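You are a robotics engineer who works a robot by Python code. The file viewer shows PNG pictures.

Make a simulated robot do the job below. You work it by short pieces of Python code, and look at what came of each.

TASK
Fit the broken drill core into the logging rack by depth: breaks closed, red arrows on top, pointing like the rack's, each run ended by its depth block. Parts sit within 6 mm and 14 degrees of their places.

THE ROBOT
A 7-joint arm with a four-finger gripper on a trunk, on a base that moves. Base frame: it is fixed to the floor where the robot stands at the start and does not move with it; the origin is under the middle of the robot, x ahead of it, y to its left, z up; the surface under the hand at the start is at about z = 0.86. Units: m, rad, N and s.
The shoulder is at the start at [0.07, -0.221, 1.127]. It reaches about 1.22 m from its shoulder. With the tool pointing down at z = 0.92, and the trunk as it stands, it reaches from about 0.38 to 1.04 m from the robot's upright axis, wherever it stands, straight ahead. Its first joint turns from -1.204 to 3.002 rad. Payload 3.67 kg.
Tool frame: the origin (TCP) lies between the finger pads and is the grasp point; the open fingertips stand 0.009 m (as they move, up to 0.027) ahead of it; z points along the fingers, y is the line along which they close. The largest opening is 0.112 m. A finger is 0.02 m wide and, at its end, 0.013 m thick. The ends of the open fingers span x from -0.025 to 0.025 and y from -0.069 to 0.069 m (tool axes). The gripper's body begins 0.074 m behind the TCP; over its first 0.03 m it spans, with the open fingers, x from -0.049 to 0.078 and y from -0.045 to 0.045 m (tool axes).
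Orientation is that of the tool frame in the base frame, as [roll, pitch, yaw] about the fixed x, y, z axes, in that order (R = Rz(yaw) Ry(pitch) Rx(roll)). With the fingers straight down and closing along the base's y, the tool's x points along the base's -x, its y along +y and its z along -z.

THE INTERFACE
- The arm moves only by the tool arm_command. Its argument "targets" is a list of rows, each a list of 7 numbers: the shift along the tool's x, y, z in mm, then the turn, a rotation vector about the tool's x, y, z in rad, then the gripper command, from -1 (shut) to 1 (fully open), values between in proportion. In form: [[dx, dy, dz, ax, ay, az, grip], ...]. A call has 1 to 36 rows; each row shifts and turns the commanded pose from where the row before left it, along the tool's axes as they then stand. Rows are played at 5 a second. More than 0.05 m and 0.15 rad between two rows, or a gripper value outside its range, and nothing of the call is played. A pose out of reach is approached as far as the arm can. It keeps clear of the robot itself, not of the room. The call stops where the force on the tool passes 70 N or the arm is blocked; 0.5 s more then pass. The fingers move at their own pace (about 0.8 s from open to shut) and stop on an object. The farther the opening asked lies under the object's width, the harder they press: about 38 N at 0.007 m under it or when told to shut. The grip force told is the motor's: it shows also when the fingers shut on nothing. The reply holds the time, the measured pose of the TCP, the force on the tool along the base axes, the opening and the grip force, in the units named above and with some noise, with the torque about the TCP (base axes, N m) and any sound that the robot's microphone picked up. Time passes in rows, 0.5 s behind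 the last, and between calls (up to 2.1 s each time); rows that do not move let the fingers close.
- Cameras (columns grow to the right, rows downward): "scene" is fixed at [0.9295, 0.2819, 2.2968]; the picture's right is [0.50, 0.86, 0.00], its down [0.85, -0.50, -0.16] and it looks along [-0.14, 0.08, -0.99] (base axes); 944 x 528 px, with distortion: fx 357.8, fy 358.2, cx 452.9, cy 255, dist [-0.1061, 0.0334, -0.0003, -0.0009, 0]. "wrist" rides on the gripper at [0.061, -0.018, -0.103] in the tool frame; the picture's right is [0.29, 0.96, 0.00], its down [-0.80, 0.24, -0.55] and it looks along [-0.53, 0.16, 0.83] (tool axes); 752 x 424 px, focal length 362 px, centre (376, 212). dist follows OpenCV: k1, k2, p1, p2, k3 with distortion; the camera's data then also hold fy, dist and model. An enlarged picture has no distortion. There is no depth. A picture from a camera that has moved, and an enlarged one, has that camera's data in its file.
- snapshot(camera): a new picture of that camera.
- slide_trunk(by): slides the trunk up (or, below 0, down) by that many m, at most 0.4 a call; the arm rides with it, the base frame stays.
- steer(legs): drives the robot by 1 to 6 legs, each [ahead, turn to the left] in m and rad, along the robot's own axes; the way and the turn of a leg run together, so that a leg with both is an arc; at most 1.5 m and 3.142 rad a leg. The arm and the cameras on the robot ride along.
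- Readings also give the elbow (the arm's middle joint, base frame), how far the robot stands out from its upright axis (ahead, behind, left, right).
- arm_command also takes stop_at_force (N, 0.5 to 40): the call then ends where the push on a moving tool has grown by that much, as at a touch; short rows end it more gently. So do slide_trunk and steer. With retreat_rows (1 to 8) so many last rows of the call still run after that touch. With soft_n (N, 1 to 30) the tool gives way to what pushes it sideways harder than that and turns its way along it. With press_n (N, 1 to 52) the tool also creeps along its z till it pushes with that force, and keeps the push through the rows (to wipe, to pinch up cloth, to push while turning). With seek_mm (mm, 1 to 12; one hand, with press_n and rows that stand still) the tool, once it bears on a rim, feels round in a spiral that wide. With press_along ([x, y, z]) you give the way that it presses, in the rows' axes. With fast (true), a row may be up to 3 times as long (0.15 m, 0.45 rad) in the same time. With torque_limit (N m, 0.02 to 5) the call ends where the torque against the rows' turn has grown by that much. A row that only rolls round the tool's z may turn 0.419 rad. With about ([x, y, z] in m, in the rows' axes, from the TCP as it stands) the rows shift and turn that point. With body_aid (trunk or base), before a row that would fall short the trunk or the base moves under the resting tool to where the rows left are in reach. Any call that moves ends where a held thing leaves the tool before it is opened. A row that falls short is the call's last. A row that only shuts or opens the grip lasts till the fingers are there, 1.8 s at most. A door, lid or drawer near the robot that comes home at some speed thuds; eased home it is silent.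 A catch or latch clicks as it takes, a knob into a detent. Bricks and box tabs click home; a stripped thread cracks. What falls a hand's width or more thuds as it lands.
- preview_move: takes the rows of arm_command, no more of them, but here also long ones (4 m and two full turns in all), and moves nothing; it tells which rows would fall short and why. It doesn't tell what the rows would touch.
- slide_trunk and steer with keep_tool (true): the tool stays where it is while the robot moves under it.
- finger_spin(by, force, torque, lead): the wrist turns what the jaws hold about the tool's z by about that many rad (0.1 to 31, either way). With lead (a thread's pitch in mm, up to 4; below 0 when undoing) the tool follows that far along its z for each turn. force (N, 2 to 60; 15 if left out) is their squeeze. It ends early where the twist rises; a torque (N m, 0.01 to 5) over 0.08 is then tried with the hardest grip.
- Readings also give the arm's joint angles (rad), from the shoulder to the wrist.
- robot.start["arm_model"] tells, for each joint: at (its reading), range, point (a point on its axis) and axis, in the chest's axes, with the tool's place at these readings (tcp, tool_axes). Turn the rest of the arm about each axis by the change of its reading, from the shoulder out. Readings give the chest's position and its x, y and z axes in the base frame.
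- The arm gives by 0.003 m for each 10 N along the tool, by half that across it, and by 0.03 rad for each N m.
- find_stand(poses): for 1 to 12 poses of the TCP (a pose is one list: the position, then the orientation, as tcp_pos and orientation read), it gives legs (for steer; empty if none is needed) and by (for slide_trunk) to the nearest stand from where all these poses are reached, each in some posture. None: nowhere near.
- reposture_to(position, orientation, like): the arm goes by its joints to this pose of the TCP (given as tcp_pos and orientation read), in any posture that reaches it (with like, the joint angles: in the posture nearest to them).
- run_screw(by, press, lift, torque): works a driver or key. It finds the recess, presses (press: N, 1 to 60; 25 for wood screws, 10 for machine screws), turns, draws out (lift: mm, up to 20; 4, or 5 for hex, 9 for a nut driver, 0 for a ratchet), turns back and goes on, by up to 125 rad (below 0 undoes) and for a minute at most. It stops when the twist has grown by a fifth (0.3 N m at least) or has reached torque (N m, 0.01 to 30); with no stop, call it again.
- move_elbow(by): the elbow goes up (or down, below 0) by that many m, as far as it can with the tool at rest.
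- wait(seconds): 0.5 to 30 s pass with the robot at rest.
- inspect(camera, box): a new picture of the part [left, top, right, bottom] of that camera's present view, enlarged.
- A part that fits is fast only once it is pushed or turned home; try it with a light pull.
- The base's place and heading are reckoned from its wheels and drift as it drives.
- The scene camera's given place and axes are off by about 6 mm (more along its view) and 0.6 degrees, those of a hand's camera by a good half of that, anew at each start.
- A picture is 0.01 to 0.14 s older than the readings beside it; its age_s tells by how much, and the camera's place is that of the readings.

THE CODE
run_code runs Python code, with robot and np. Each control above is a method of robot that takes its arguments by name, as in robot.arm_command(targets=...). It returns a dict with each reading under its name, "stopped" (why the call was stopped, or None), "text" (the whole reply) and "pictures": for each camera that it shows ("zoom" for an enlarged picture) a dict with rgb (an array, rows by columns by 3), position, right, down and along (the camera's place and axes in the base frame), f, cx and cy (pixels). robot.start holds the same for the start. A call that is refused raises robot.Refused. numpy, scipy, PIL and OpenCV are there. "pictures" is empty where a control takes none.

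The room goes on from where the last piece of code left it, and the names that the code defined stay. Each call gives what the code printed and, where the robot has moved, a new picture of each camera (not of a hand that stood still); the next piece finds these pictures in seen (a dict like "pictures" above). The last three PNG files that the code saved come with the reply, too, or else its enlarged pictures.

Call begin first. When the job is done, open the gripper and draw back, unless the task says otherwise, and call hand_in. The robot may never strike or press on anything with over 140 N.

Request:
begin()

```text
The code runs in /workdir/runs/start0.
time_s: 0.0
tcp_pos: [0.6857, -0.0728, 1.0891]
orientation: [-3.141, -0.001, -3.14]
contact_force: [0.3, -0.3, -0.6]
torque: [-0.01, -0.02, 0.01]
width: 0.112
gripper_force: 0.1
joint angles: [2.717, -0.012, 0.288, 1.85, -0.14, -0.885, 0.356]
elbow: [0.3152, -0.2059, 1.5871]
trunk travel left (down, up): [-0.575, 0.265]
robot x, y, heading: [-0.0015, 0.0023, 0.004]
stands out: [0.754, 0.28, 0.3, 0.3]
chest position: [0.0005, -0.0005, 1.1264]
chest axes: [[1.0, 0.0, -0.0002], [0.0, 1.0, 0.0002], [0.0002, -0.0002, 1.0]]
at 0 s; pictures: scene, wrist
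```

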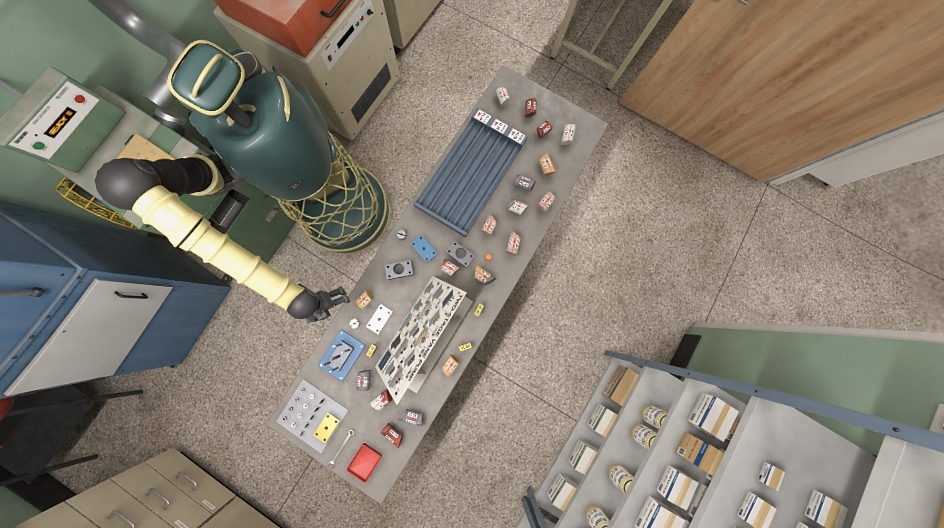

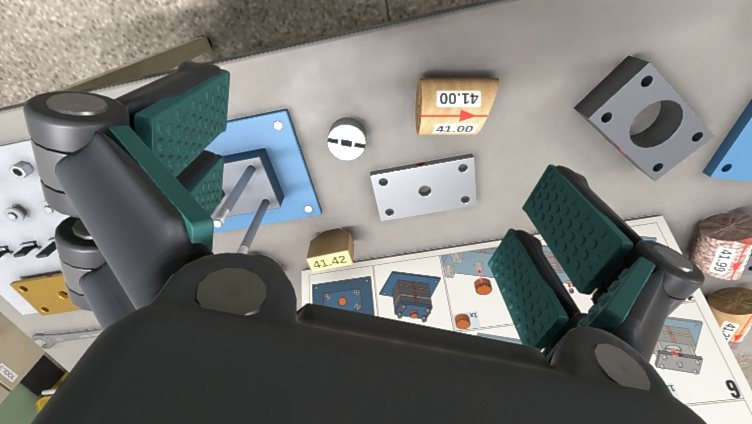

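```python
print(robot.start.keys())
print(robot.start['arm_model'])
for k,v in robot.start['pictures'].items():
    print(k, {a:(b if a!='rgb' else b.shape) for a,b in v.items()})
r1=robot.inspect(camera='scene', box=[400,60,620,240])
r2=robot.inspect(camera='scene', box=[350,190,550,350])
r3=robot.inspect(camera='scene', box=[270,320,490,510])
print(r1['text'])
print({a:(b if a!='rgb' else b.shape) for a,b in r1['pictures']['zoom'].items()})
```

```text
dict_keys(['stopped', 'text', 'time_s', 'tcp_pos', 'orientation', 'contact_force', 'torque', 'width', 'gripper_force', 'joint angles', 'elbow', 'trunk travel left (down, up)', 'robot x, y, heading', 'stands out', 'chest position', 'chest axes', 'pictures', 'arm_model'])
{'at': [2.71765, -0.01169, 0.28746, 1.84953, -0.13875, -0.88523, 0.35587], 'range': [[-1.15192, 2.96706], [-0.40143, 2.56563], [-2.56563, 2.56563], [0.03491, 2.51327], [-2.86234, 2.86234], [-2.00713, 2.00713], [-3.00197, 3.00197]], 'point': [[0.0698, -0.1359, 0.0001], [0.0698, -0.2212, 0.0001], [0.134, -0.2194, 0.1423], [0.3155, -0.2047, 0.4596], [0.4503, -0.16, 0.3904], [0.6872, -0.0722, 0.1839], [0.6873, -0.0722, 0.1289]], 'axis': [[0.0, -1.0, 0.0002], [0.9116, -0.0001, -0.4112], [0.4111, 0.012, 0.9115], [-0.263, 0.9589, 0.1061], [0.726, 0.2691, -0.6328], [0.3484, -0.9373, 0.001], [0.0007, -0.0008, -1.0]], 'slides': [False, False, False, False, False, False, False], 'tcp': [0.6874, -0.0724, -0.0376], 'tool_axes': [[-1.0, 0.0, -0.0007], [0.0, 1.0, -0.0008], [0.0007, -0.0008, -1.0]]}
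scene {'position': array([0.9295, 0.2819, 2.2968]), 'right': array([0.5037, 0.8639, 0.    ]), 'down': array([ 0.8531, -0.4974, -0.1574]), 'along': array([-0.136 ,  0.0793, -0.9875]), 'f': 357.8, 'cx': 452.9, 'cy': 255.0, 'fy': 358.2, 'dist': array([-0.1061,  0.0334, -0.0003, -0.0009,  0.    ]), 'model': 'radial', 'age_s': 0.104, 'rgb': (528, 944, 3)}
wrist {'position': array([ 0.626 , -0.092 ,  1.1905]), 'right': array([-2.883e-01,  9.575e-01, -1.000e-04]), 'down': array([0.7971, 0.2401, 0.5542]), 'along': array([ 0.5307,  0.1597, -0.8324]), 'f': 362.4, 'cx': 376.0, 'cy': 212.0, 'age_s': 0.053, 'rgb': (424, 752, 3)}
2.75 times; it has an f, cx and cy of its own
{'position': array([0.9295, 0.2819, 2.2968]), 'right': array([0.5037, 0.8639, 0.    ]), 'down': array([ 0.8531, -0.4974, -0.1574]), 'along': array([-0.136 ,  0.0793, -0.9875]), 'f': 985.0, 'cx': 304.5, 'cy': 564.4, 'age_s': 0.104, 'rgb': (523, 944, 3)}
at 0 s; pictures: 002_zoom.png, 003_zoom.png, 004_zoom.png
```

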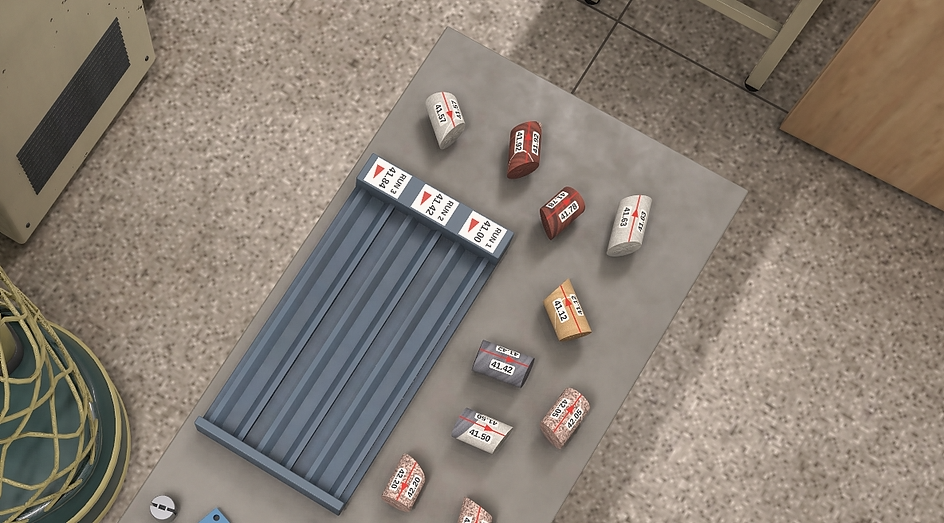

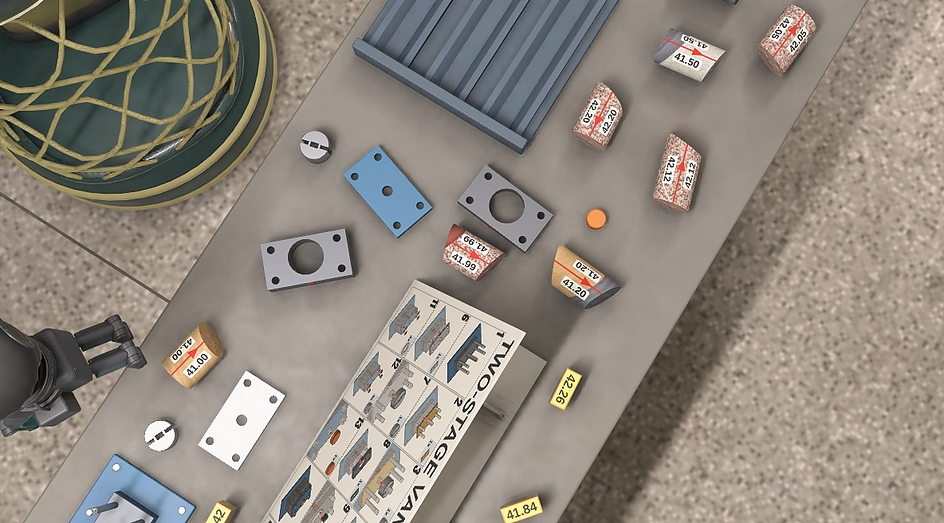

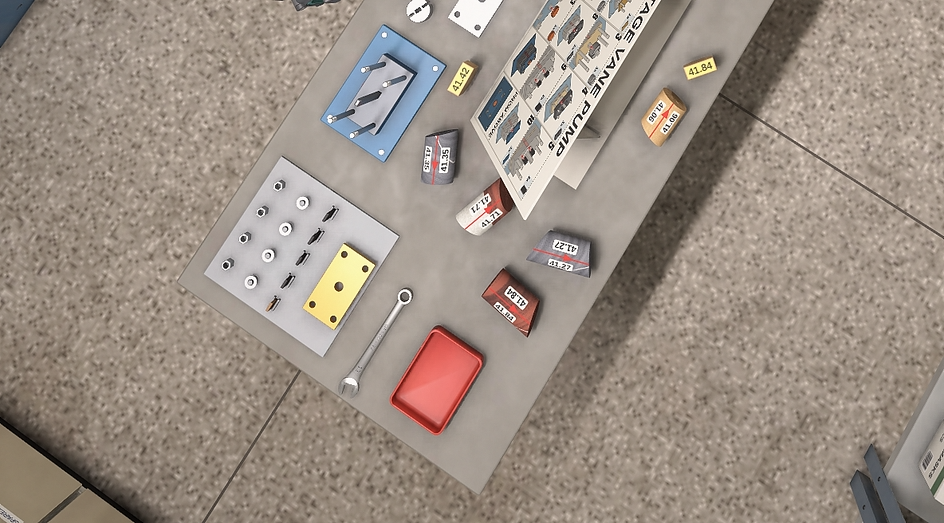

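```python
import numpy as np, cv2, json, pickle
from PIL import Image
from scipy.spatial.transform import Rotation as Rot
np.set_printoptions(precision=4, suppress=True, linewidth=160)
def ray(p,u,v):
    if 'dist' in p and p['dist'] is not None:
        K=np.array([[p['f'],0,p['cx']],[0,p.get('fy',p['f']),p['cy']],[0,0,1]])
        x,y=cv2.undistortPoints(np.array([[[u,v]]],float),K,np.array(p['dist']))[0,0]
    else:
        x=(u-p['cx'])/p['f']; y=(v-p['cy'])/p['f']
    d=p['right']*x+p['down']*y+p['along']
    return np.array(p['position']), d/np.linalg.norm(d)
def onz(p,u,v,z):
    o,d=ray(p,u,v); return o+d*(z-o[2])/d[2]
def proj(p,X):
    X=np.asarray(X,float)-p['position']
    x=X@p['right']/(X@p['along']); y=X@p['down']/(X@p['along'])
    if 'dist' in p:
        k1,k2,p1,p2,k3=p['dist']; r2=x*x+y*y; s=1+k1*r2+k2*r2**2+k3*r2**3
        x,y=x*s+2*p1*x*y+p2*(r2+2*x*x), y*s+p1*(r2+2*y*y)+2*p2*x*y
    return np.stack([x*p['f']+p['cx'], y*p.get('fy',p['f'])+p['cy']],-1)
Z1,Z2,Z3=[r['pictures']['zoom'] for r in (r1,r2,r3)]
pts={'41.57':(Z1,446,117),'41.92':(Z1,524,147),'41.78':(Z1,562,210),'41.63':(Z1,630,224),'41.12':(Z1,568,309),'41.42':(Z1,503,363),'41.50':(Z1,483,430),'42.05':(Z1,566,416),
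'42.20':(Z2,598,116),'42.12':(Z2,678,172),'41.99':(Z2,473,252),'41.20':(Z2,586,277),'41.00':(Z2,194,356),'B42.26':(Z2,567,389),'B41.84':(Z2,521,509),
'B41.42':(Z3,461,78),'41.35':(Z3,440,157),'41.71':(Z3,484,208),'41.27':(Z3,562,254),'41.84':(Z3,513,302),'41.06':(Z3,664,116)}
for k,(p,u,v) in pts.items(): print(k,onz(p,u,v,0.885))
print('rack',[onz(Z1,u,v,0.89) for u,v in [(373,153),(514,232),(343,514),(195,427)]])
print('table',onz(Z1,447,27,0.86),onz(Z1,745,188,0.86),onz(Z3,177,281,.86),onz(Z3,479,494,.86))
a=robot.inspect(camera='scene', box=[450,95,550,160])
b=robot.inspect(camera='scene', box=[405,170,505,240])
c=robot.inspect(camera='scene', box=[340,270,500,420])
```

```text
41.57 [0.2342 0.9436 0.885 ]
41.92 [0.3388 1.0218 0.885 ]
41.78 [0.4574 1.0161 0.885 ]
41.63 [0.5295 1.0939 0.885 ]
41.12 [0.5978 0.9371 0.885 ]
41.42 [0.6207 0.8067 0.885 ]
41.50 [0.694  0.7258 0.885 ]
42.05 [0.7379 0.8438 0.885 ]
42.20 [0.7039 0.583  0.885 ]
42.12 [0.8152 0.632  0.885 ]
41.99 [0.7734 0.3613 0.885 ]
41.20 [0.8699 0.4655 0.885 ]
41.00 [0.7127 0.0049 0.885 ]
B42.26 [0.9746 0.3756 0.885 ]
B41.84 [1.0681 0.2559 0.885 ]
B41.42 [ 0.8985 -0.0663  0.885 ]
41.35 [ 0.9843 -0.1481  0.885 ]
41.71 [ 1.0817 -0.1256  0.885 ]
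41.27 [ 1.1966 -0.0567  0.885 ]
41.84 [ 1.2184 -0.1512  0.885 ]
41.06 [1.1025 0.1727 0.885 ]
rack [array([0.2316, 0.8117, 0.89  ]), array([0.4526, 0.9307, 0.89  ]), array([0.6997, 0.4809, 0.89  ]), array([0.4764, 0.3586, 0.89  ])]
table [0.0872 1.0399 0.86  ] [0.5627 1.2978 0.86  ] [ 0.9441 -0.5796  0.86  ] [ 1.4269 -0.3262  0.86  ]
at 0 s; pictures: 005_zoom.png, 006_zoom.png, 007_zoom.png
```

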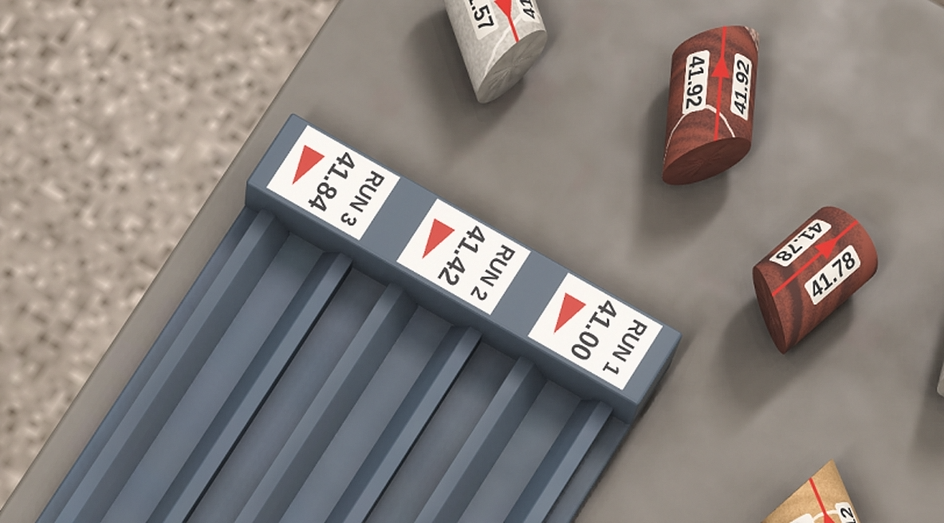

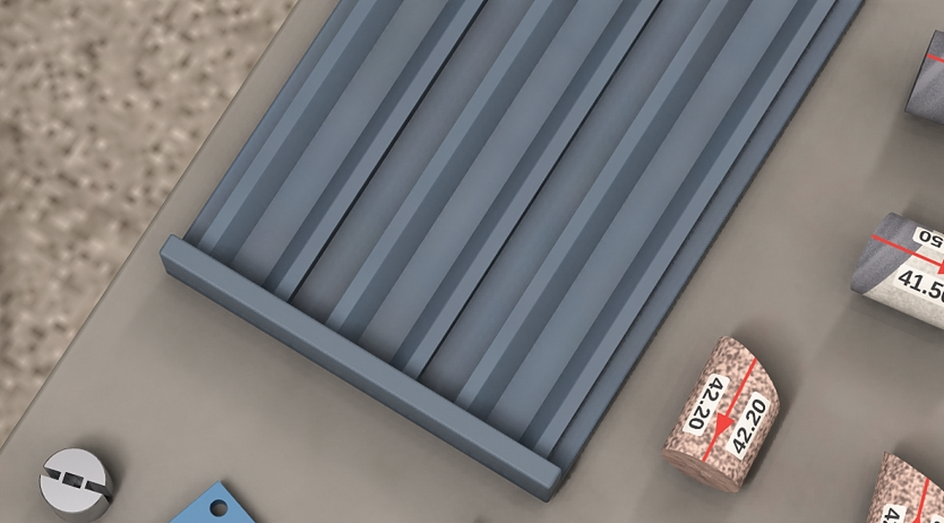

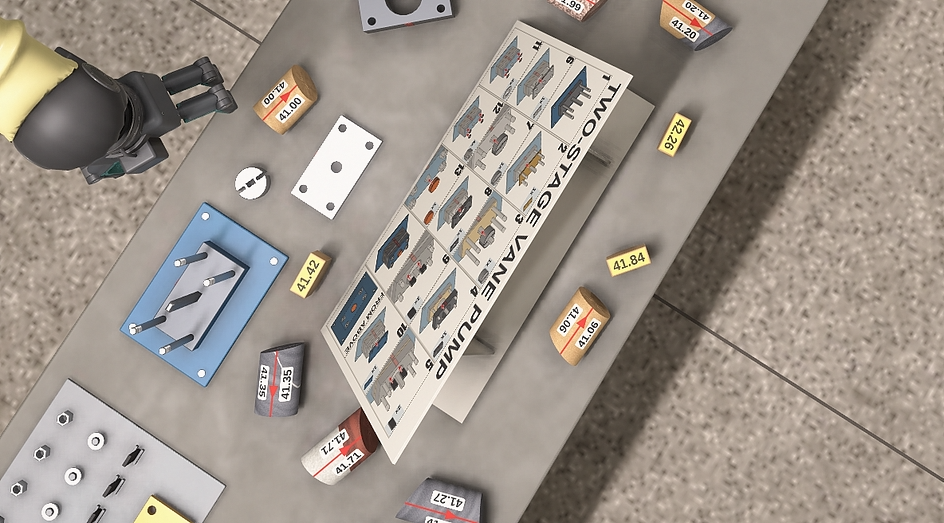

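```python
S0=robot.start['pictures']['scene']
A=np.array([0.8840,0.4676,0]);B=np.array([-0.4676,0.8840,0])
def ab(X): X=np.asarray(X); return np.array([X@A,X@B,X[2]])
def xy(a,b,z): return A*a+B*b+np.array([0,0,z])
for k,(p,u,v) in pts.items(): print(k,ab(onz(p,u,v,0.885)))
print('rack',[ab(onz(Z1,u,v,0.89)) for u,v in [(373,153),(514,232),(343,514),(195,427)]])
for n,(u,v) in dict(beige1=(352,140),beige2=(400,80),cab=(402,48),cab2=(440,3),bench=(552,57),bench2=(608,88),green=(258,262),green2=(297,215),blue=(230,285),blue2=(182,362),chair=(140,392),drawers=(290,528)).items():
    print(n,ab(onz(S0,u,v,0.0)))
a=robot.inspect(camera='scene', box=[150,0,480,300])
b=robot.inspect(camera='scene', box=[60,200,420,528])
```

```text
41.57 [0.6483 0.7246 0.885 ]
41.92 [0.7773 0.7449 0.885 ]
41.78 [0.8795 0.6844 0.885 ]
41.63 [0.9796 0.7194 0.885 ]
41.12 [0.9666 0.5489 0.885 ]
41.42 [0.9259 0.4228 0.885 ]
41.50 [0.9529 0.3171 0.885 ]
42.05 [1.0469 0.4009 0.885 ]
42.20 [0.8948 0.1863 0.885 ]
42.12 [1.0162 0.1775 0.885 ]
41.99 [ 0.8526 -0.0423  0.885 ]
41.20 [0.9866 0.0047 0.885 ]
41.00 [ 0.6323 -0.3289  0.885 ]
B42.26 [ 1.0372 -0.1237  0.885 ]
B41.84 [ 1.0638 -0.2732  0.885 ]
B41.42 [ 0.7632 -0.4788  0.885 ]
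41.35 [ 0.8009 -0.5911  0.885 ]
41.71 [ 0.8975 -0.6168  0.885 ]
41.27 [ 1.0313 -0.6096  0.885 ]
41.84 [ 1.0064 -0.7033  0.885 ]
41.06 [ 1.0553 -0.3629  0.885 ]
rack [array([0.5843, 0.6092, 0.89  ]), array([0.8353, 0.6111, 0.89  ]), array([0.8434, 0.0979, 0.89  ]), array([0.5888, 0.0943, 0.89  ])]
beige1 [-0.2671  0.4434  0.    ]
beige2 [-0.2433  1.0134  0.    ]
cab [-0.3842  1.2495  0.    ]
cab2 [-0.3645  1.7475  0.    ]
bench [0.6003 1.7808 0.    ]
bench2 [1.0734 1.7813 0.    ]
green [-0.3188 -0.6014  0.    ]
green2 [-0.2782 -0.1985  0.    ]
blue [-0.3938 -0.8307  0.    ]
blue2 [-0.3755 -1.4198  0.    ]
chair [-0.505  -1.7364  0.    ]
drawers [ 0.8083 -1.8526  0.    ]
at 0 s; pictures: 008_zoom.png, 009_zoom.png
```

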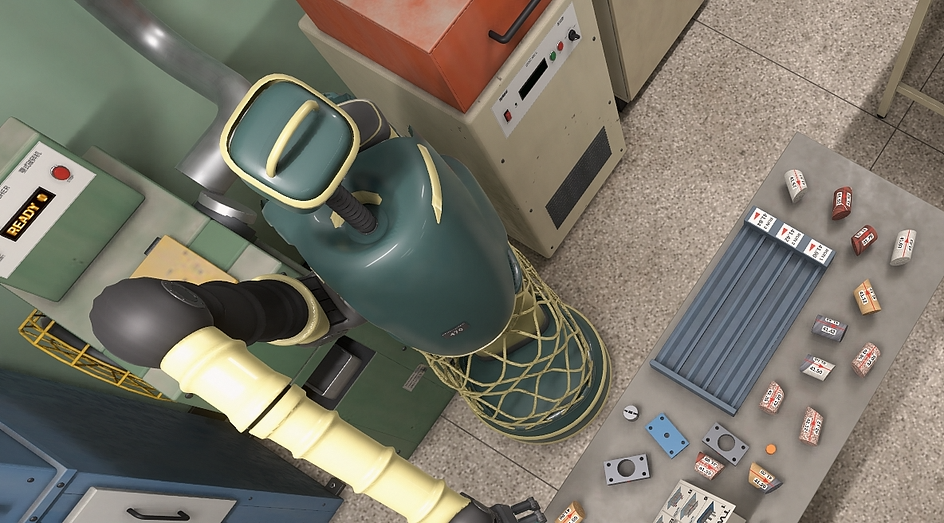

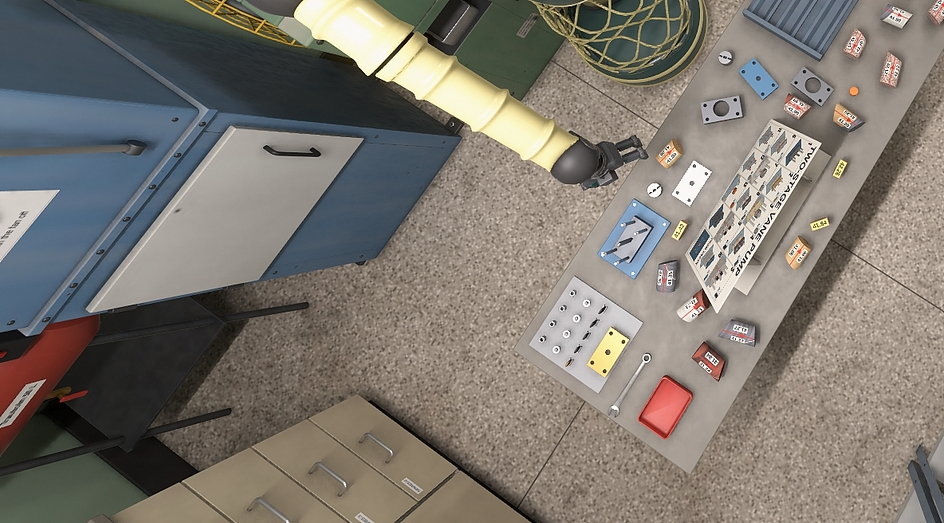

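```python
import time
AM=robot.start['arm_model']
Q0=np.array(AM['at']); QR=np.array(AM['range']); PT=np.array(AM['point']); AX=np.array(AM['axis']); AX/=np.linalg.norm(AX,axis=1)[:,None]
def rod(k,t):
    K=np.array([[0,-k[2],k[1]],[k[2],0,-k[0]],[-k[1],k[0],0]]); return np.eye(3)+np.sin(t)*K+(1-np.cos(t))*K@K
R_T0=Rot.from_matrix(np.array(AM['tool_axes']).T).as_matrix()
def fk(q,full=False):
    R=np.eye(3);t=np.zeros(3);ps=[];axs=[]
    for i in range(7):
        ps.append(R@PT[i]+t); axs.append(R@AX[i])
        Ri=rod(AX[i],q[i]-Q0[i]); ti=PT[i]-Ri@PT[i]
        t=R@ti+t; R=R@Ri
    p=R@np.array(AM['tcp'])+t
    return (p,R@R_T0,np.array(ps),np.array(axs)) if full else (p,R@R_T0)
print(fk(np.zeros(7),True))
def Rdown(yaw):
    # tool x points along world angle yaw, z down
    x=np.array([np.cos(yaw),np.sin(yaw),0]);z=np.array([0,0,-1.]);return np.stack([x,np.cross(z,x),z],1)
def eul(R): return Rot.from_matrix(R).as_euler('xyz')
TH=np.arctan2(A[1],A[0])
def pose(a,b,z,yaw): return list(xy(a,b,z))+list(eul(Rdown(TH+yaw)))
P=[pose(1.006,-0.703,0.89,np.pi),pose(0.98,0.72,0.89,np.pi),pose(0.63,0.13,0.89,-np.pi/2),pose(0.63,0.56,0.89,-np.pi/2)]
print(robot.find_stand(poses=P)['text'])
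print(robot.find_stand(poses=P[1:])['text'])
print(robot.find_stand(poses=P[:1]+P[2:])['text'])
```

```text
(array([ 0.0702, -0.2214, -1.2214]), array([[-1.    , -0.0001,  0.0003],
       [-0.0001,  1.    , -0.0001],
       [-0.0003, -0.0001, -1.    ]]), array([[ 0.0698, -0.1359,  0.0001],
       [ 0.0698, -0.2212,  0.0001],
       [ 0.0698, -0.2213, -0.1559],
       [ 0.0334, -0.2213, -0.5199],
       [ 0.07  , -0.2213, -0.6736],
       [ 0.0701, -0.2214, -0.9999],
       [ 0.0701, -0.2213, -1.0549]]), array([[ 0.    , -1.    ,  0.0002],
       [-1.    , -0.    , -0.0002],
       [ 0.0002, -0.0001, -1.    ],
       [-0.0001,  1.    , -0.0002],
       [ 0.0003, -0.0002, -1.    ],
       [ 0.0001, -1.    ,  0.0001],
       [ 0.0003, -0.0001, -1.    ]]))
legs: [[0.0, 0.634], [1.3951, 0.0], [0.0, -1.157]]
by: 0.0
legs: [[0.0, -1.571], [-0.675, 0.0], [0.0, 1.571]]
by: 0.1
legs: [[0.0, 0.321], [0.2372, 0.0], [0.0, 0.726]]
by: 0.0
at 0 s; pictures: scene, wrist
```

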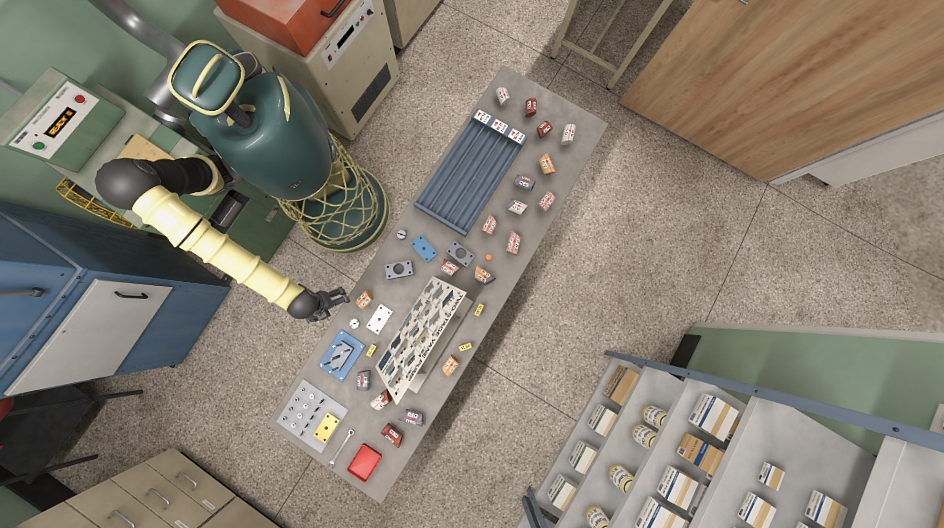

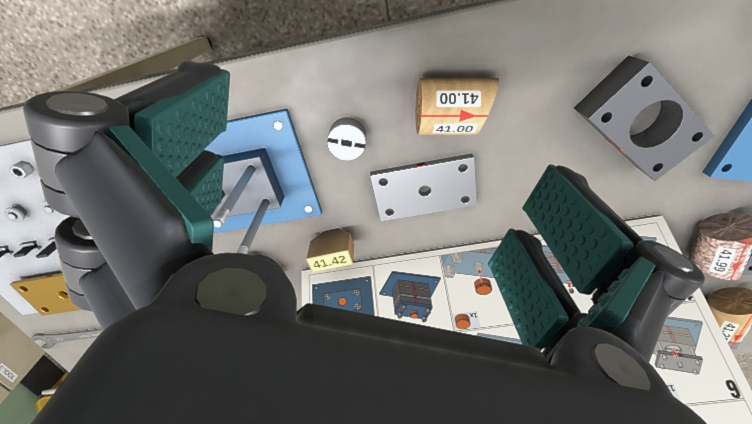

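```python
POS0={k:onz(p,u,v,0.885) for k,(p,u,v) in pts.items()}
SZ0={}
def szoom(X,w=150,h=84):
    u,v=proj(S0,X); u=min(max(u,w/2),944-w/2); v=min(max(v,h/2),528-h/2)
    return robot.inspect(camera='scene',box=[int(u-w/2),int(v-h/2),int(u+w/2),int(v+h/2)])['pictures']['zoom']
for k,X in POS0.items(): SZ0[k]=szoom(X)
print({a:(b if a!='rgb' else b.shape) for a,b in SZ0['41.00'].items()})
def crop(p,X,r=110,s=1):
    u,v=proj(p,X); M=np.array([[s,0,s*(r-u)],[0,s,s*(r-v)]])
    return cv2.warpAffine(p['rgb'],M,(int(2*r*s),int(2*r*s)),flags=cv2.INTER_CUBIC)
RUNS=[['41.00','41.06','41.12','41.20','41.27','41.35','B41.42'],['41.42','41.50','41.57','41.63','41.71','41.78','B41.84'],['41.84','41.92','41.99','42.05','42.12','42.20','B42.26']]
for i,run in enumerate(RUNS):
    t=[crop(SZ0[k],POS0[k],100,1.7) for k in run]; t.append(np.zeros_like(t[0]))
    Image.fromarray(np.vstack([np.hstack(t[:4]),np.hstack(t[4:])])).save(f'run{i}.png')
```

```text
{'position': array([0.9295, 0.2819, 2.2968]), 'right': array([0.5037, 0.8639, 0.    ]), 'down': array([ 0.8531, -0.4974, -0.1574]), 'along': array([-0.136 ,  0.0793, -0.9875]), 'f': 2169.0, 'cx': 1023.9, 'cy': -12.4, 'age_s': 0.104, 'rgb': (523, 944, 3)}
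at 0 s; pictures: run0.png, run1.png, run2.png
```

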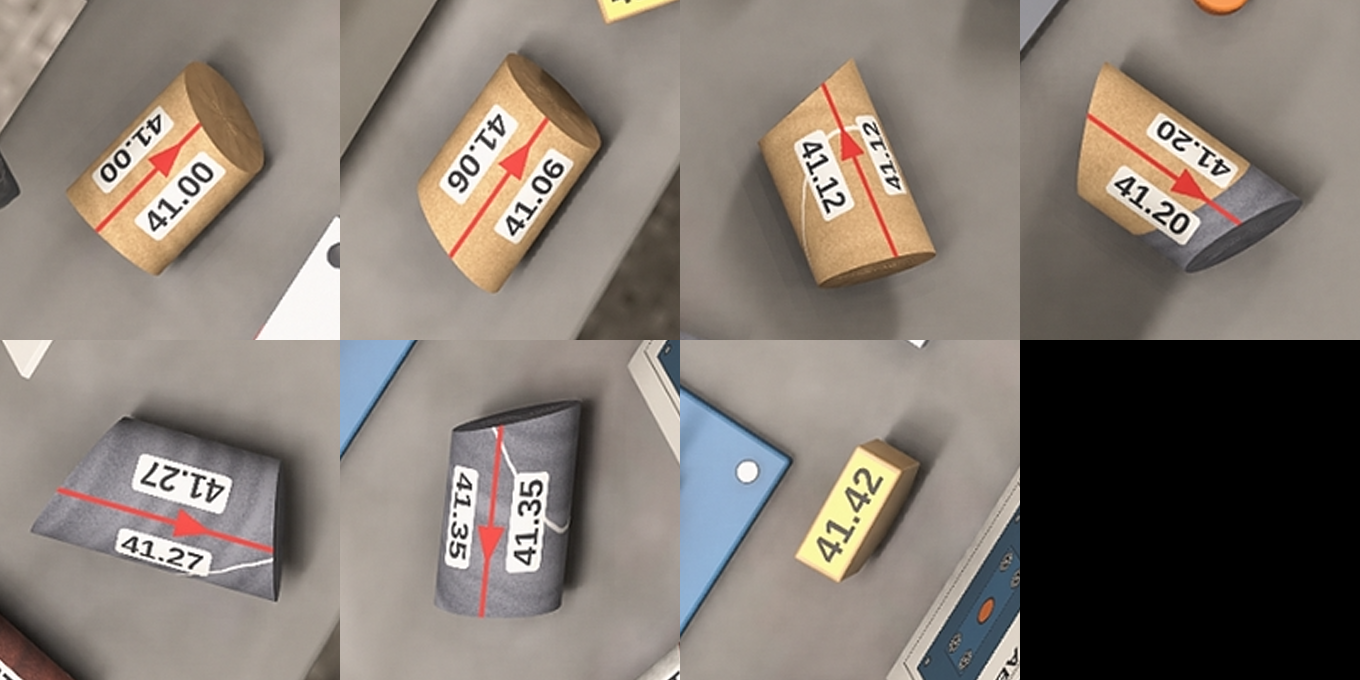

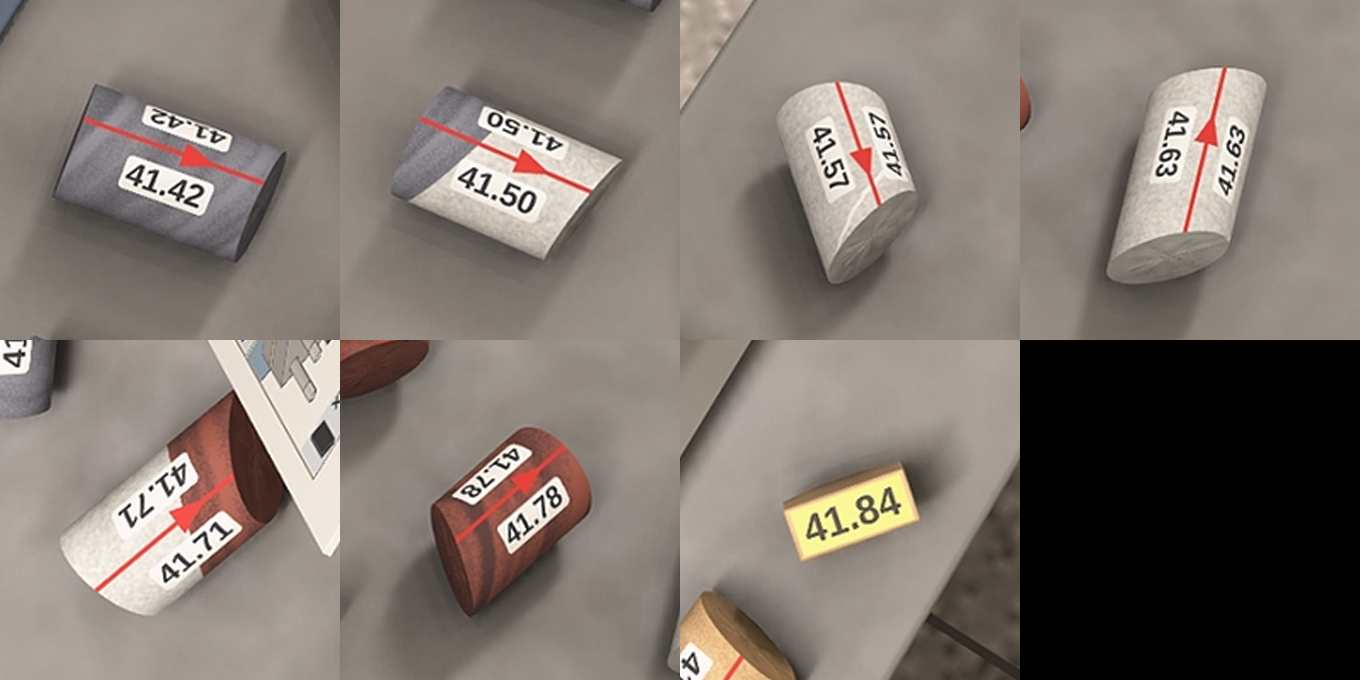

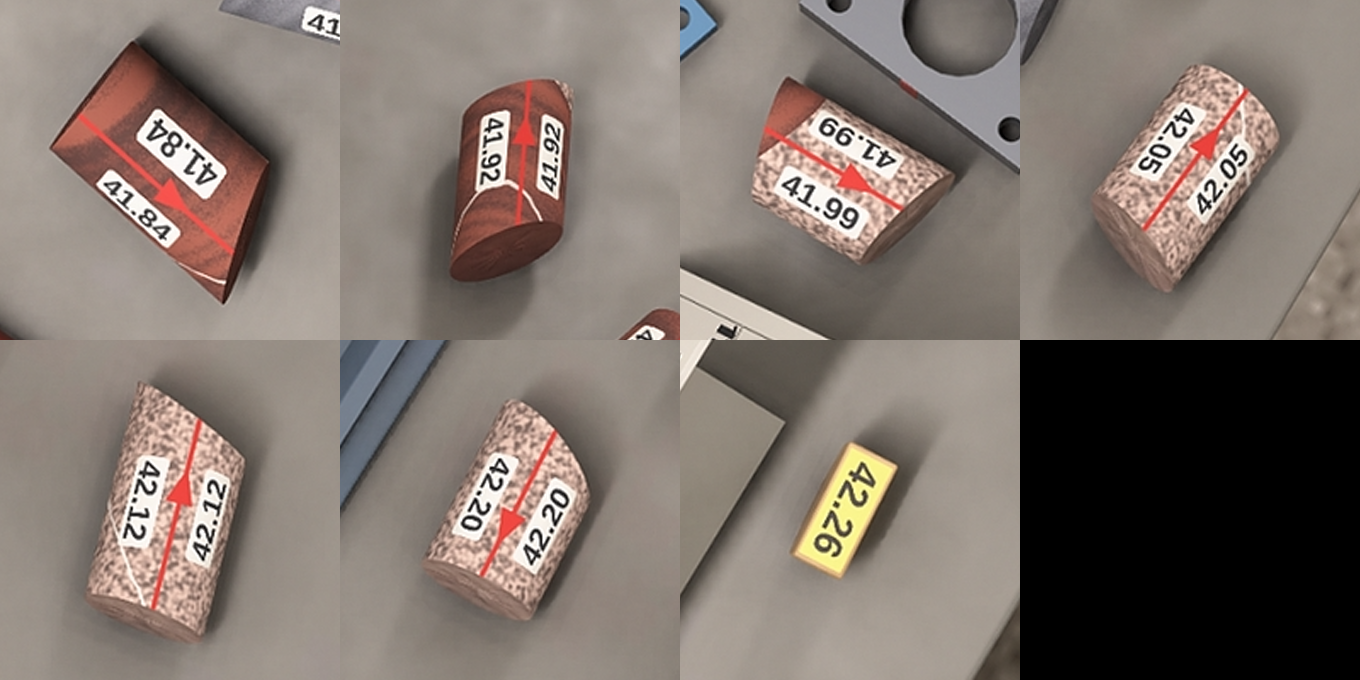

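```python
def jac(q):
    p,R,ps,axs=fk(q,True)
    J=np.vstack([np.cross(axs,p-ps).T,axs.T]); return p,R,J,ps
def ik(p_t,R_t,q0,it=60,marg=0.08,qpref=None):
    q=np.array(q0,float)
    for _ in range(it):
        p,R,J,ps=jac(q)
        e=np.r_[p_t-p,Rot.from_matrix(R_t@R.T).as_rotvec()]
        if np.linalg.norm(e[:3])<2e-4 and np.linalg.norm(e[3:])<1e-3: return q,True
        dq=J.T@np.linalg.solve(J@J.T+1e-3*np.eye(6),e)
        n=np.abs(dq).max()
        if n>0.3: dq*=0.3/n
        q=np.clip(q+dq,QR[:,0]+marg,QR[:,1]-marg)
    return q,False
# arrow directions from the red line ends in the mosaics (tail, tip) in mosaic px
LINES={'41.00':((97,231),(203,123)),'41.06':((451,256),(547,119)),'41.12':((896,257),(823,84)),'41.20':((1088,117),(1241,224)),'41.27':((58,490),(274,550)),'41.35':((501,427),(482,617)),
'41.42':((84,119),(264,183)),'41.50':((421,119),(591,191)),'41.57':((838,83),(879,206)),'41.63':((1185,232),(1225,68)),'41.71':((96,591),(233,477)),'41.78':((457,542),(568,447)),
'41.84':((79,117),(233,252)),'41.92':((519,222),(529,81)),'41.99':((765,129),(904,210)),'42.05':((1144,229),(1248,91)),'42.12':((154,608),(200,421)),'42.20':((556,432),(483,575))}
YAW0={}
for run in RUNS:
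    for j,k in enumerate(run[:6]):
        c=proj(SZ0[k],POS0[k]); o=np.array([(j%4)*340,(j//4)*340])
        E=[ab(onz(SZ0[k],*((np.array(e)-o)/1.7-100+c),0.86+0.0476)) for e in LINES[k]]
        d=E[1]-E[0]; YAW0[k]=np.arctan2(d[1],d[0])
        print(k,(E[0]+E[1])/2,'len %.4f'%np.linalg.norm(d),'yaw(ab) %.1f'%np.degrees(YAW0[k]))
```

```text
41.00 [ 0.6325 -0.3327  0.9076] len 0.0553 yaw(ab) 78.4
41.06 [ 1.0535 -0.3673  0.9076] len 0.0600 yaw(ab) 85.9
41.12 [0.9697 0.5392 0.9076] len 0.0796 yaw(ab) 141.5
41.20 [ 0.978  -0.0034  0.9076] len 0.0692 yaw(ab) -3.4
41.27 [ 1.0307 -0.6066  0.9076] len 0.0843 yaw(ab) 17.3
41.35 [ 0.7997 -0.5918  0.9076] len 0.0691 yaw(ab) -61.8
41.42 [0.9237 0.4209 0.9076] len 0.0757 yaw(ab) 11.2
41.50 [0.9485 0.3135 0.9076] len 0.0715 yaw(ab) 7.9
41.57 [0.65   0.7227 0.9076] len 0.0611 yaw(ab) -42.4
41.63 [0.9802 0.7166 0.9076] len 0.0784 yaw(ab) 106.2
41.71 [ 0.9014 -0.6181  0.9076] len 0.0651 yaw(ab) 70.9
41.78 [0.8781 0.6773 0.9076] len 0.0658 yaw(ab) 73.4
41.84 [ 1.0037 -0.7022  0.9076] len 0.0771 yaw(ab) -6.8
41.92 [0.7809 0.741  0.9076] len 0.0673 yaw(ab) 116.1
41.99 [ 0.8491 -0.0474  0.9076] len 0.0599 yaw(ab) 1.5
42.05 [1.0454 0.3965 0.9076] len 0.0711 yaw(ab) 84.4
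42.12 [1.0183 0.1718 0.9076] len 0.0748 yaw(ab) 106.8
42.20 [0.8975 0.1846 0.9076] len 0.0629 yaw(ab) -85.3
at 0 s; pictures: none, as the robot has not moved
```

```python
def Rz(t): return rod(np.array([0,0,1.]),t)
def chest_target(stand,cz,a,b,z,yaw):
    a0,b0,h=stand
    p=Rz(-h)@np.array([a-a0,b-b0,z-cz]); R=Rz(-h)@Rdown(yaw); return p,R
def seedq(p):
    out=[]
    for q in ([2.3,0.2,0.2,1.5,0,-0.9,0],[1.9,0.9,0.6,1.0,-0.6,-1.2,0],[1.6,1.5,1.5,0.8,0,-1.2,0],[2.0,1.2,-1.0,1.0,0,-1.2,0],[0.5,1.0,0,-0+2.0,0,1.0,0],[0.6,1.2,2.0,2.0,0,-0.5,0]):
        for j7 in (-1.5,1.5):
            qq=list(q);qq[6]=j7;out.append(qq)
    return out
def reach(stand,a,b,z,yaw,czs=(1.13,1.25,1.37)):
    res=[]
    for cz in czs:
        p,R=chest_target(stand,cz,a,b,z,yaw); ok=False
        for s in seedq(p):
            q,ok=ik(p,R,s,it=40,marg=0.12)
            if ok: break
        res.append(int(ok))
    return ''.join(map(str,res))
t0=time.time()
for stand in [(0.19,0.07,np.radians(55)),(0.19,0.12,np.radians(40))]:
    print(stand)
    for k in ['41.63','41.92','41.57','41.84','41.27','41.06','41.00','41.99']:
        X=ab(POS0[k]); print(k,[reach(stand,X[0],X[1],0.885,YAW0[k]+s) for s in (0,np.pi)])
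    for a,b in [(0.63,0.13),(0.63,0.3),(0.63,0.55),(0.71,0.13),(0.8,0.13),(0.8,0.55)]:
        print(a,b,[reach(stand,a,b,0.90,-np.pi/2+s) for s in (0,np.pi)])
print(time.time()-t0)
```

```text
(0.19, 0.07, np.float64(0.9599310885968813))
41.63 ['111', '111']
41.92 ['111', '111']
41.57 ['111', '111']
41.84 ['111', '111']
41.27 ['111', '111']
41.06 ['111', '111']
41.00 ['001', '001']
41.99 ['111', '111']
0.63 0.13 ['000', '000']
0.63 0.3 ['001', '001']
0.63 0.55 ['111', '111']
0.71 0.13 ['000', '000']
0.8 0.13 ['001', '001']
0.8 0.55 ['111', '111']
(0.19, 0.12, np.float64(0.6981317007977318))
41.63 ['111', '111']
41.92 ['111', '111']
41.57 ['111', '111']
41.84 ['111', '111']
41.27 ['111', '111']
41.06 ['111', '111']
41.00 ['001', '001']
41.99 ['111', '111']
0.63 0.13 ['000', '000']
0.63 0.3 ['001', '001']
0.63 0.55 ['111', '111']
0.71 0.13 ['000', '000']
0.8 0.13 ['111', '111']
0.8 0.55 ['111', '111']
22.360808849334717
at 0 s; pictures: none, as the robot has not moved
```

```python
def brief(r):
    print('t=%.1f'%r['time_s'],'stopped:',r['stopped'],'| ab',ab(r['tcp_pos']),'F',np.array(r['contact_force']),'w',r['width'],'gf',r['gripper_force'],'| q',np.array(r['joint angles']),'cz %.3f'%r['chest position'][2])
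r=robot.slide_trunk(by=0.14); brief(r)
r=robot.steer(legs=[[0.1,0],[0,np.radians(92.4)],[0.19,0],[0,np.radians(-26)]]); print(r['text'])
```

```text
t=2.3 stopped: None | ab [ 0.5739 -0.387   1.2276] F [-0.7 -0.9  0.4] w 0.112 gf 0.0 | q [ 2.719 -0.012  0.286  1.85  -0.136 -0.887  0.353] cz 1.266
time_s: 10.2
tcp_pos: [0.4229, 0.7938, 1.2288]
orientation: [3.141, 0.0, -1.972]
contact_force: [-0.3, 0.1, 0.1]
torque: [-0.02, 0.02, 0.03]
width: 0.112
gripper_force: 0.1
joint angles: [2.719, -0.014, 0.286, 1.848, -0.134, -0.887, 0.353]
elbow: [0.3983, 0.3999, 1.7262]
trunk travel left (down, up): [-0.714, 0.126]
robot x, y, heading: [0.0862, 0.1907, 1.171]
stands out: [0.753, 0.28, 0.3, 0.3]
chest position: [0.0888, 0.1895, 1.265]
chest axes: [[0.3902, 0.9207, -0.0001], [-0.9207, 0.3902, 0.0006], [0.0006, -0.0001, 1.0]]
at 10 s; pictures: scene, wrist
```

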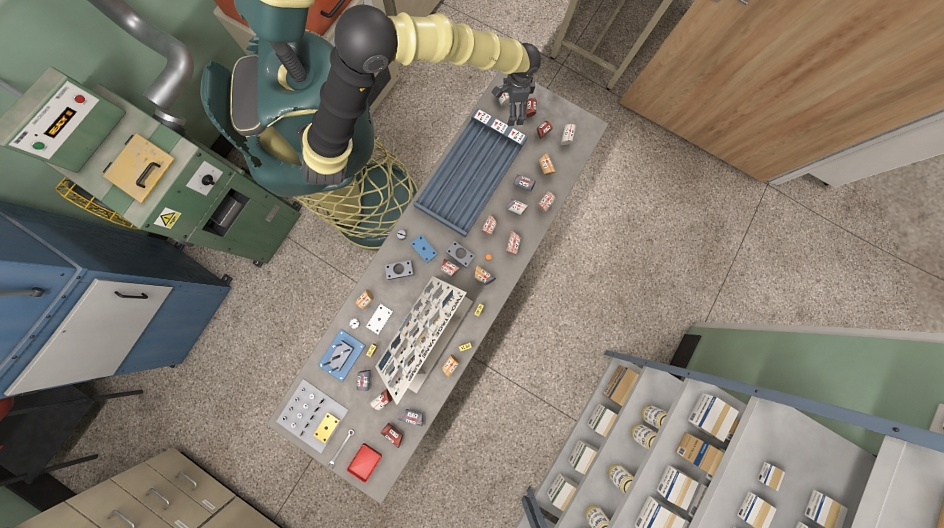

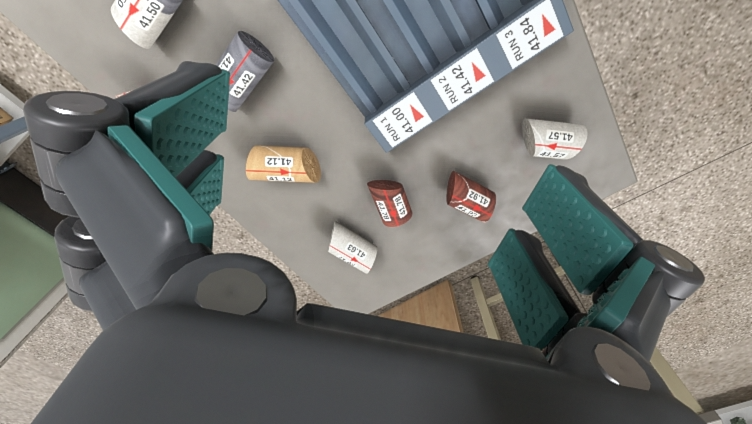

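```python
def Rof(r): return Rot.from_euler('xyz',r['orientation']).as_matrix()
L=[robot.snapshot(camera='wrist') for _ in range(8)]
print(L[0].keys()); print(L[0]['text'])
for r in L:
    p=r['pictures']['wrist']
    print(p['position'],p['along'],r.get('tcp_pos'),r.get('orientation'))
L=[robot.wait(seconds=0.5) for _ in range(8)]
for r in L: print(r['tcp_pos'],r['orientation'],r['contact_force'],r['torque'],r['chest position'],r['robot x, y, heading'])
print(L[0]['text'])
```

```text
dict_keys(['stopped', 'text', 'taken', 'pictures'])
taken
[0.4166 0.729  1.3315] [ 0.0607  0.5516 -0.8319] None None
[0.4166 0.729  1.3315] [ 0.0607  0.5516 -0.8319] None None
[0.4166 0.729  1.3315] [ 0.0607  0.5516 -0.8319] None None
[0.4166 0.729  1.3315] [ 0.0607  0.5516 -0.8319] None None
[0.4166 0.729  1.3315] [ 0.0607  0.5516 -0.8319] None None
[0.4166 0.729  1.3315] [ 0.0607  0.5516 -0.8319] None None
[0.4166 0.729  1.3315] [ 0.0607  0.5516 -0.8319] None None
[0.4166 0.729  1.3315] [ 0.0607  0.5516 -0.8319] None None
[0.4224, 0.7943, 1.2287] [3.141, 0.0, -1.97] [-0.2, -0.4, -0.1] [0.03, 0.03, -0.01] [0.0886, 0.1898, 1.265] [0.0862, 0.1907, 1.172]
[0.4215, 0.7952, 1.2286] [3.141, 0.0, -1.97] [-0.7, 0.2, 0.6] [-0.02, -0.01, -0.02] [0.0885, 0.1898, 1.265] [0.0862, 0.1907, 1.172]
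[0.4214, 0.7952, 1.2286] [3.141, 0.0, -1.97] [-0.6, 0.0, -0.3] [-0.01, 0.03, 0.01] [0.0884, 0.1898, 1.265] [0.0862, 0.1907, 1.172]
[0.4214, 0.7952, 1.2287] [3.141, 0.0, -1.97] [0.1, 0.1, 0.4] [-0.06, -0.01, 0.01] [0.0884, 0.1898, 1.265] [0.0862, 0.1907, 1.172]
[0.4214, 0.7952, 1.2287] [3.141, 0.0, -1.97] [-0.2, 1.6, -0.4] [-0.01, -0.05, 0.0] [0.0884, 0.1898, 1.265] [0.0862, 0.1907, 1.172]
[0.4214, 0.7952, 1.2287] [3.141, 0.0, -1.97] [0.9, 0.9, -0.3] [0.01, 0.0, -0.02] [0.0884, 0.1898, 1.265] [0.0862, 0.1907, 1.172]
[0.4214, 0.7952, 1.2287] [3.141, 0.0, -1.97] [0.7, 0.1, -0.7] [0.01, 0.0, 0.01] [0.0884, 0.1898, 1.265] [0.0862, 0.1907, 1.172]
[0.4214, 0.7952, 1.2287] [3.141, 0.0, -1.97] [1.5, -0.7, -0.3] [-0.02, 0.01, 0.02] [0.0884, 0.1898, 1.265] [0.0862, 0.1907, 1.172]
time_s: 10.7
tcp_pos: [0.4224, 0.7943, 1.2287]
orientation: [3.141, 0.0, -1.97]
contact_force: [-0.2, -0.4, -0.1]
mean force: [0.22, -0.02, -0.25]
torque: [0.03, 0.03, -0.01]
width: 0.112
gripper_force: 0.0
joint angles: [2.719, -0.014, 0.286, 1.848, -0.134, -0.887, 0.353]
elbow: [0.3983, 0.3999, 1.7262]
trunk travel left (down, up): [-0.714, 0.126]
robot x, y, heading: [0.0862, 0.1907, 1.172]
stands out: [0.753, 0.28, 0.3, 0.3]
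chest position: [0.0886, 0.1898, 1.265]
chest axes: [[0.3897, 0.9209, -0.0002], [-0.9209, 0.3897, 0.0003], [0.0004, 0.0, 1.0]]
at 14 s; pictures: scene, wrist
```

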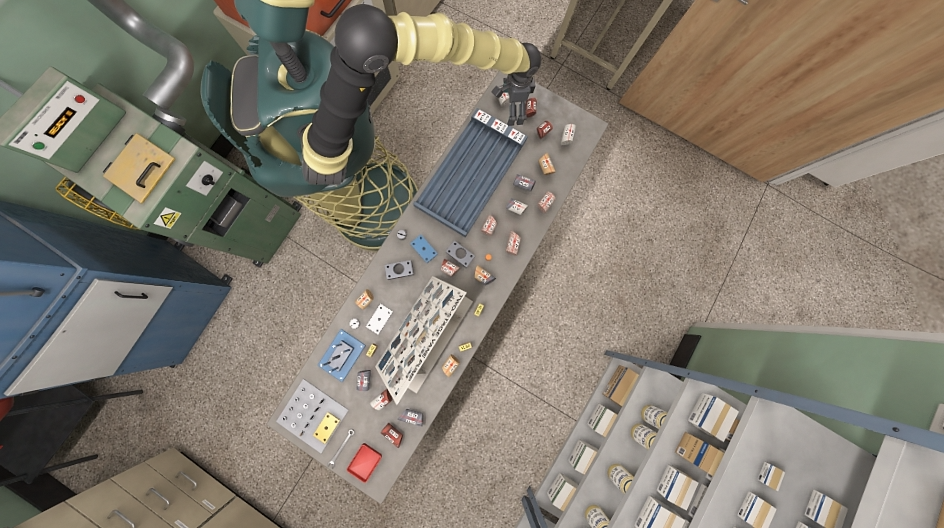

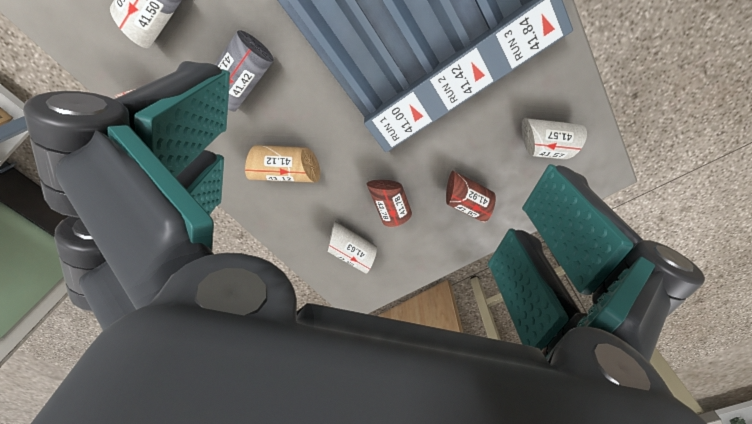

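```python
W=Rz(TH)   # table frame -> base frame
A=W[:,0];B=W[:,1]
class St: pass
st=St(); st.grip=1.0; st.r=None; st.cmd=None
def upd(r):
    st.r=r; st.p=W.T@np.array(r['tcp_pos']); st.R=W.T@Rof(r); return r
def settle(t=0.5): return upd(robot.wait(seconds=t))
settle()
def rows_for(p0,R0,p1,R1,g,step=0.04,astep=0.12,ease=True):
    d=p1-p0; rv=Rot.from_matrix(R0.T@R1).as_rotvec()
    n=max(1,int(np.ceil(max(np.linalg.norm(d)/step,np.linalg.norm(rv)/astep))))
    if ease and n>=3:
        w=np.r_[0.5,np.ones(n-1),0.5]
    else: w=np.ones(n)
    w=w/w.sum(); rows=[]; R=R0.copy()
    for wi in w:
        rows.append([float(x) for x in np.r_[R.T@d*wi*1000,rv*wi,g]]); R=R@Rot.from_rotvec(rv*wi).as_matrix()
    return rows
def path_rows(wps,g=None,step=0.04,astep=0.12):
    g=st.grip if g is None else g
    p,R=(st.p,st.R) if st.cmd is None else st.cmd
    rows=[]
    for p1,R1 in wps:
        p1=np.array(p1,float); R1=R if R1 is None else R1
        rows+=rows_for(p,R,p1,R1,g,step,astep); p,R=p1,R1
    return rows,(p,R)
def go(wps,g=None,step=0.04,astep=0.12,v=True,**kw):
    if g is not None: st.grip=g
    rows,end=path_rows(wps,None,step,astep)
    for i in range(0,len(rows),36):
        r=upd(robot.arm_command(targets=rows[i:i+36],**kw))
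        if r['stopped']: break
    st.cmd=None if r['stopped'] else end
    st.err=(st.p-end[0],Rot.from_matrix(st.R@end[1].T).as_rotvec())
    if v:
        brief(r); print('    err mm',st.err[0]*1000,'deg',np.degrees(st.err[1]))
    return r
def prev(wps):
    p,R=(st.p,st.R); rows=[]
    for p1,R1 in wps:
        p1=np.array(p1,float); R1=R if R1 is None else R1
        rows+=rows_for(p,R,p1,R1,st.grip,10,10,False); p,R=p1,R1
    return robot.preview_move(targets=rows)['text']
def cam(p):
    q=dict(p)
    for k in ('position','right','down','along'): q[k]=W.T@np.array(p[k])
    return q
def wpic(box=None):
    if box is None: return cam(robot.snapshot(camera='wrist')['pictures']['wrist'])
    return cam(robot.inspect(camera='wrist',box=[int(x) for x in box])['pictures']['zoom'])
def yawof(R): return np.arctan2(R[1,0],R[0,0])
print(st.p,np.degrees(yawof(st.R)))
p=wpic()
CAM_T=st.R.T@(p['position']-st.p); CAM_R=st.R.T@np.stack([p['right'],p['down'],p['along']],1); print(CAM_T,CAM_R)
print(prev([([0.72,0.58,1.08],Rdown(np.radians(-90)))]))
r=go([([0.72,0.58,1.08],Rdown(np.radians(-90)))])
print(r['pictures'].keys())
```

```text
[0.7443 0.5059 1.2287] -140.74970281525705
[ 0.0615 -0.0206 -0.1031] [[ 0.2859 -0.798  -0.5306]
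 [ 0.9583  0.239   0.157 ]
 [ 0.0016 -0.5534  0.8329]]
every row is in reach
t=17.1 stopped: None | ab [0.7213 0.5798 1.081 ] F [-0.9  0.1 -0.5] w 0.112 gf 0.1 | q [ 2.423 -0.002  0.449  1.785 -0.438 -0.74  -0.199] cz 1.266
    err mm [ 1.3143 -0.1829  1.    ] deg [-0.2291  0.0347 -0.3868]
dict_keys([])
at 17 s; pictures: scene, wrist
```

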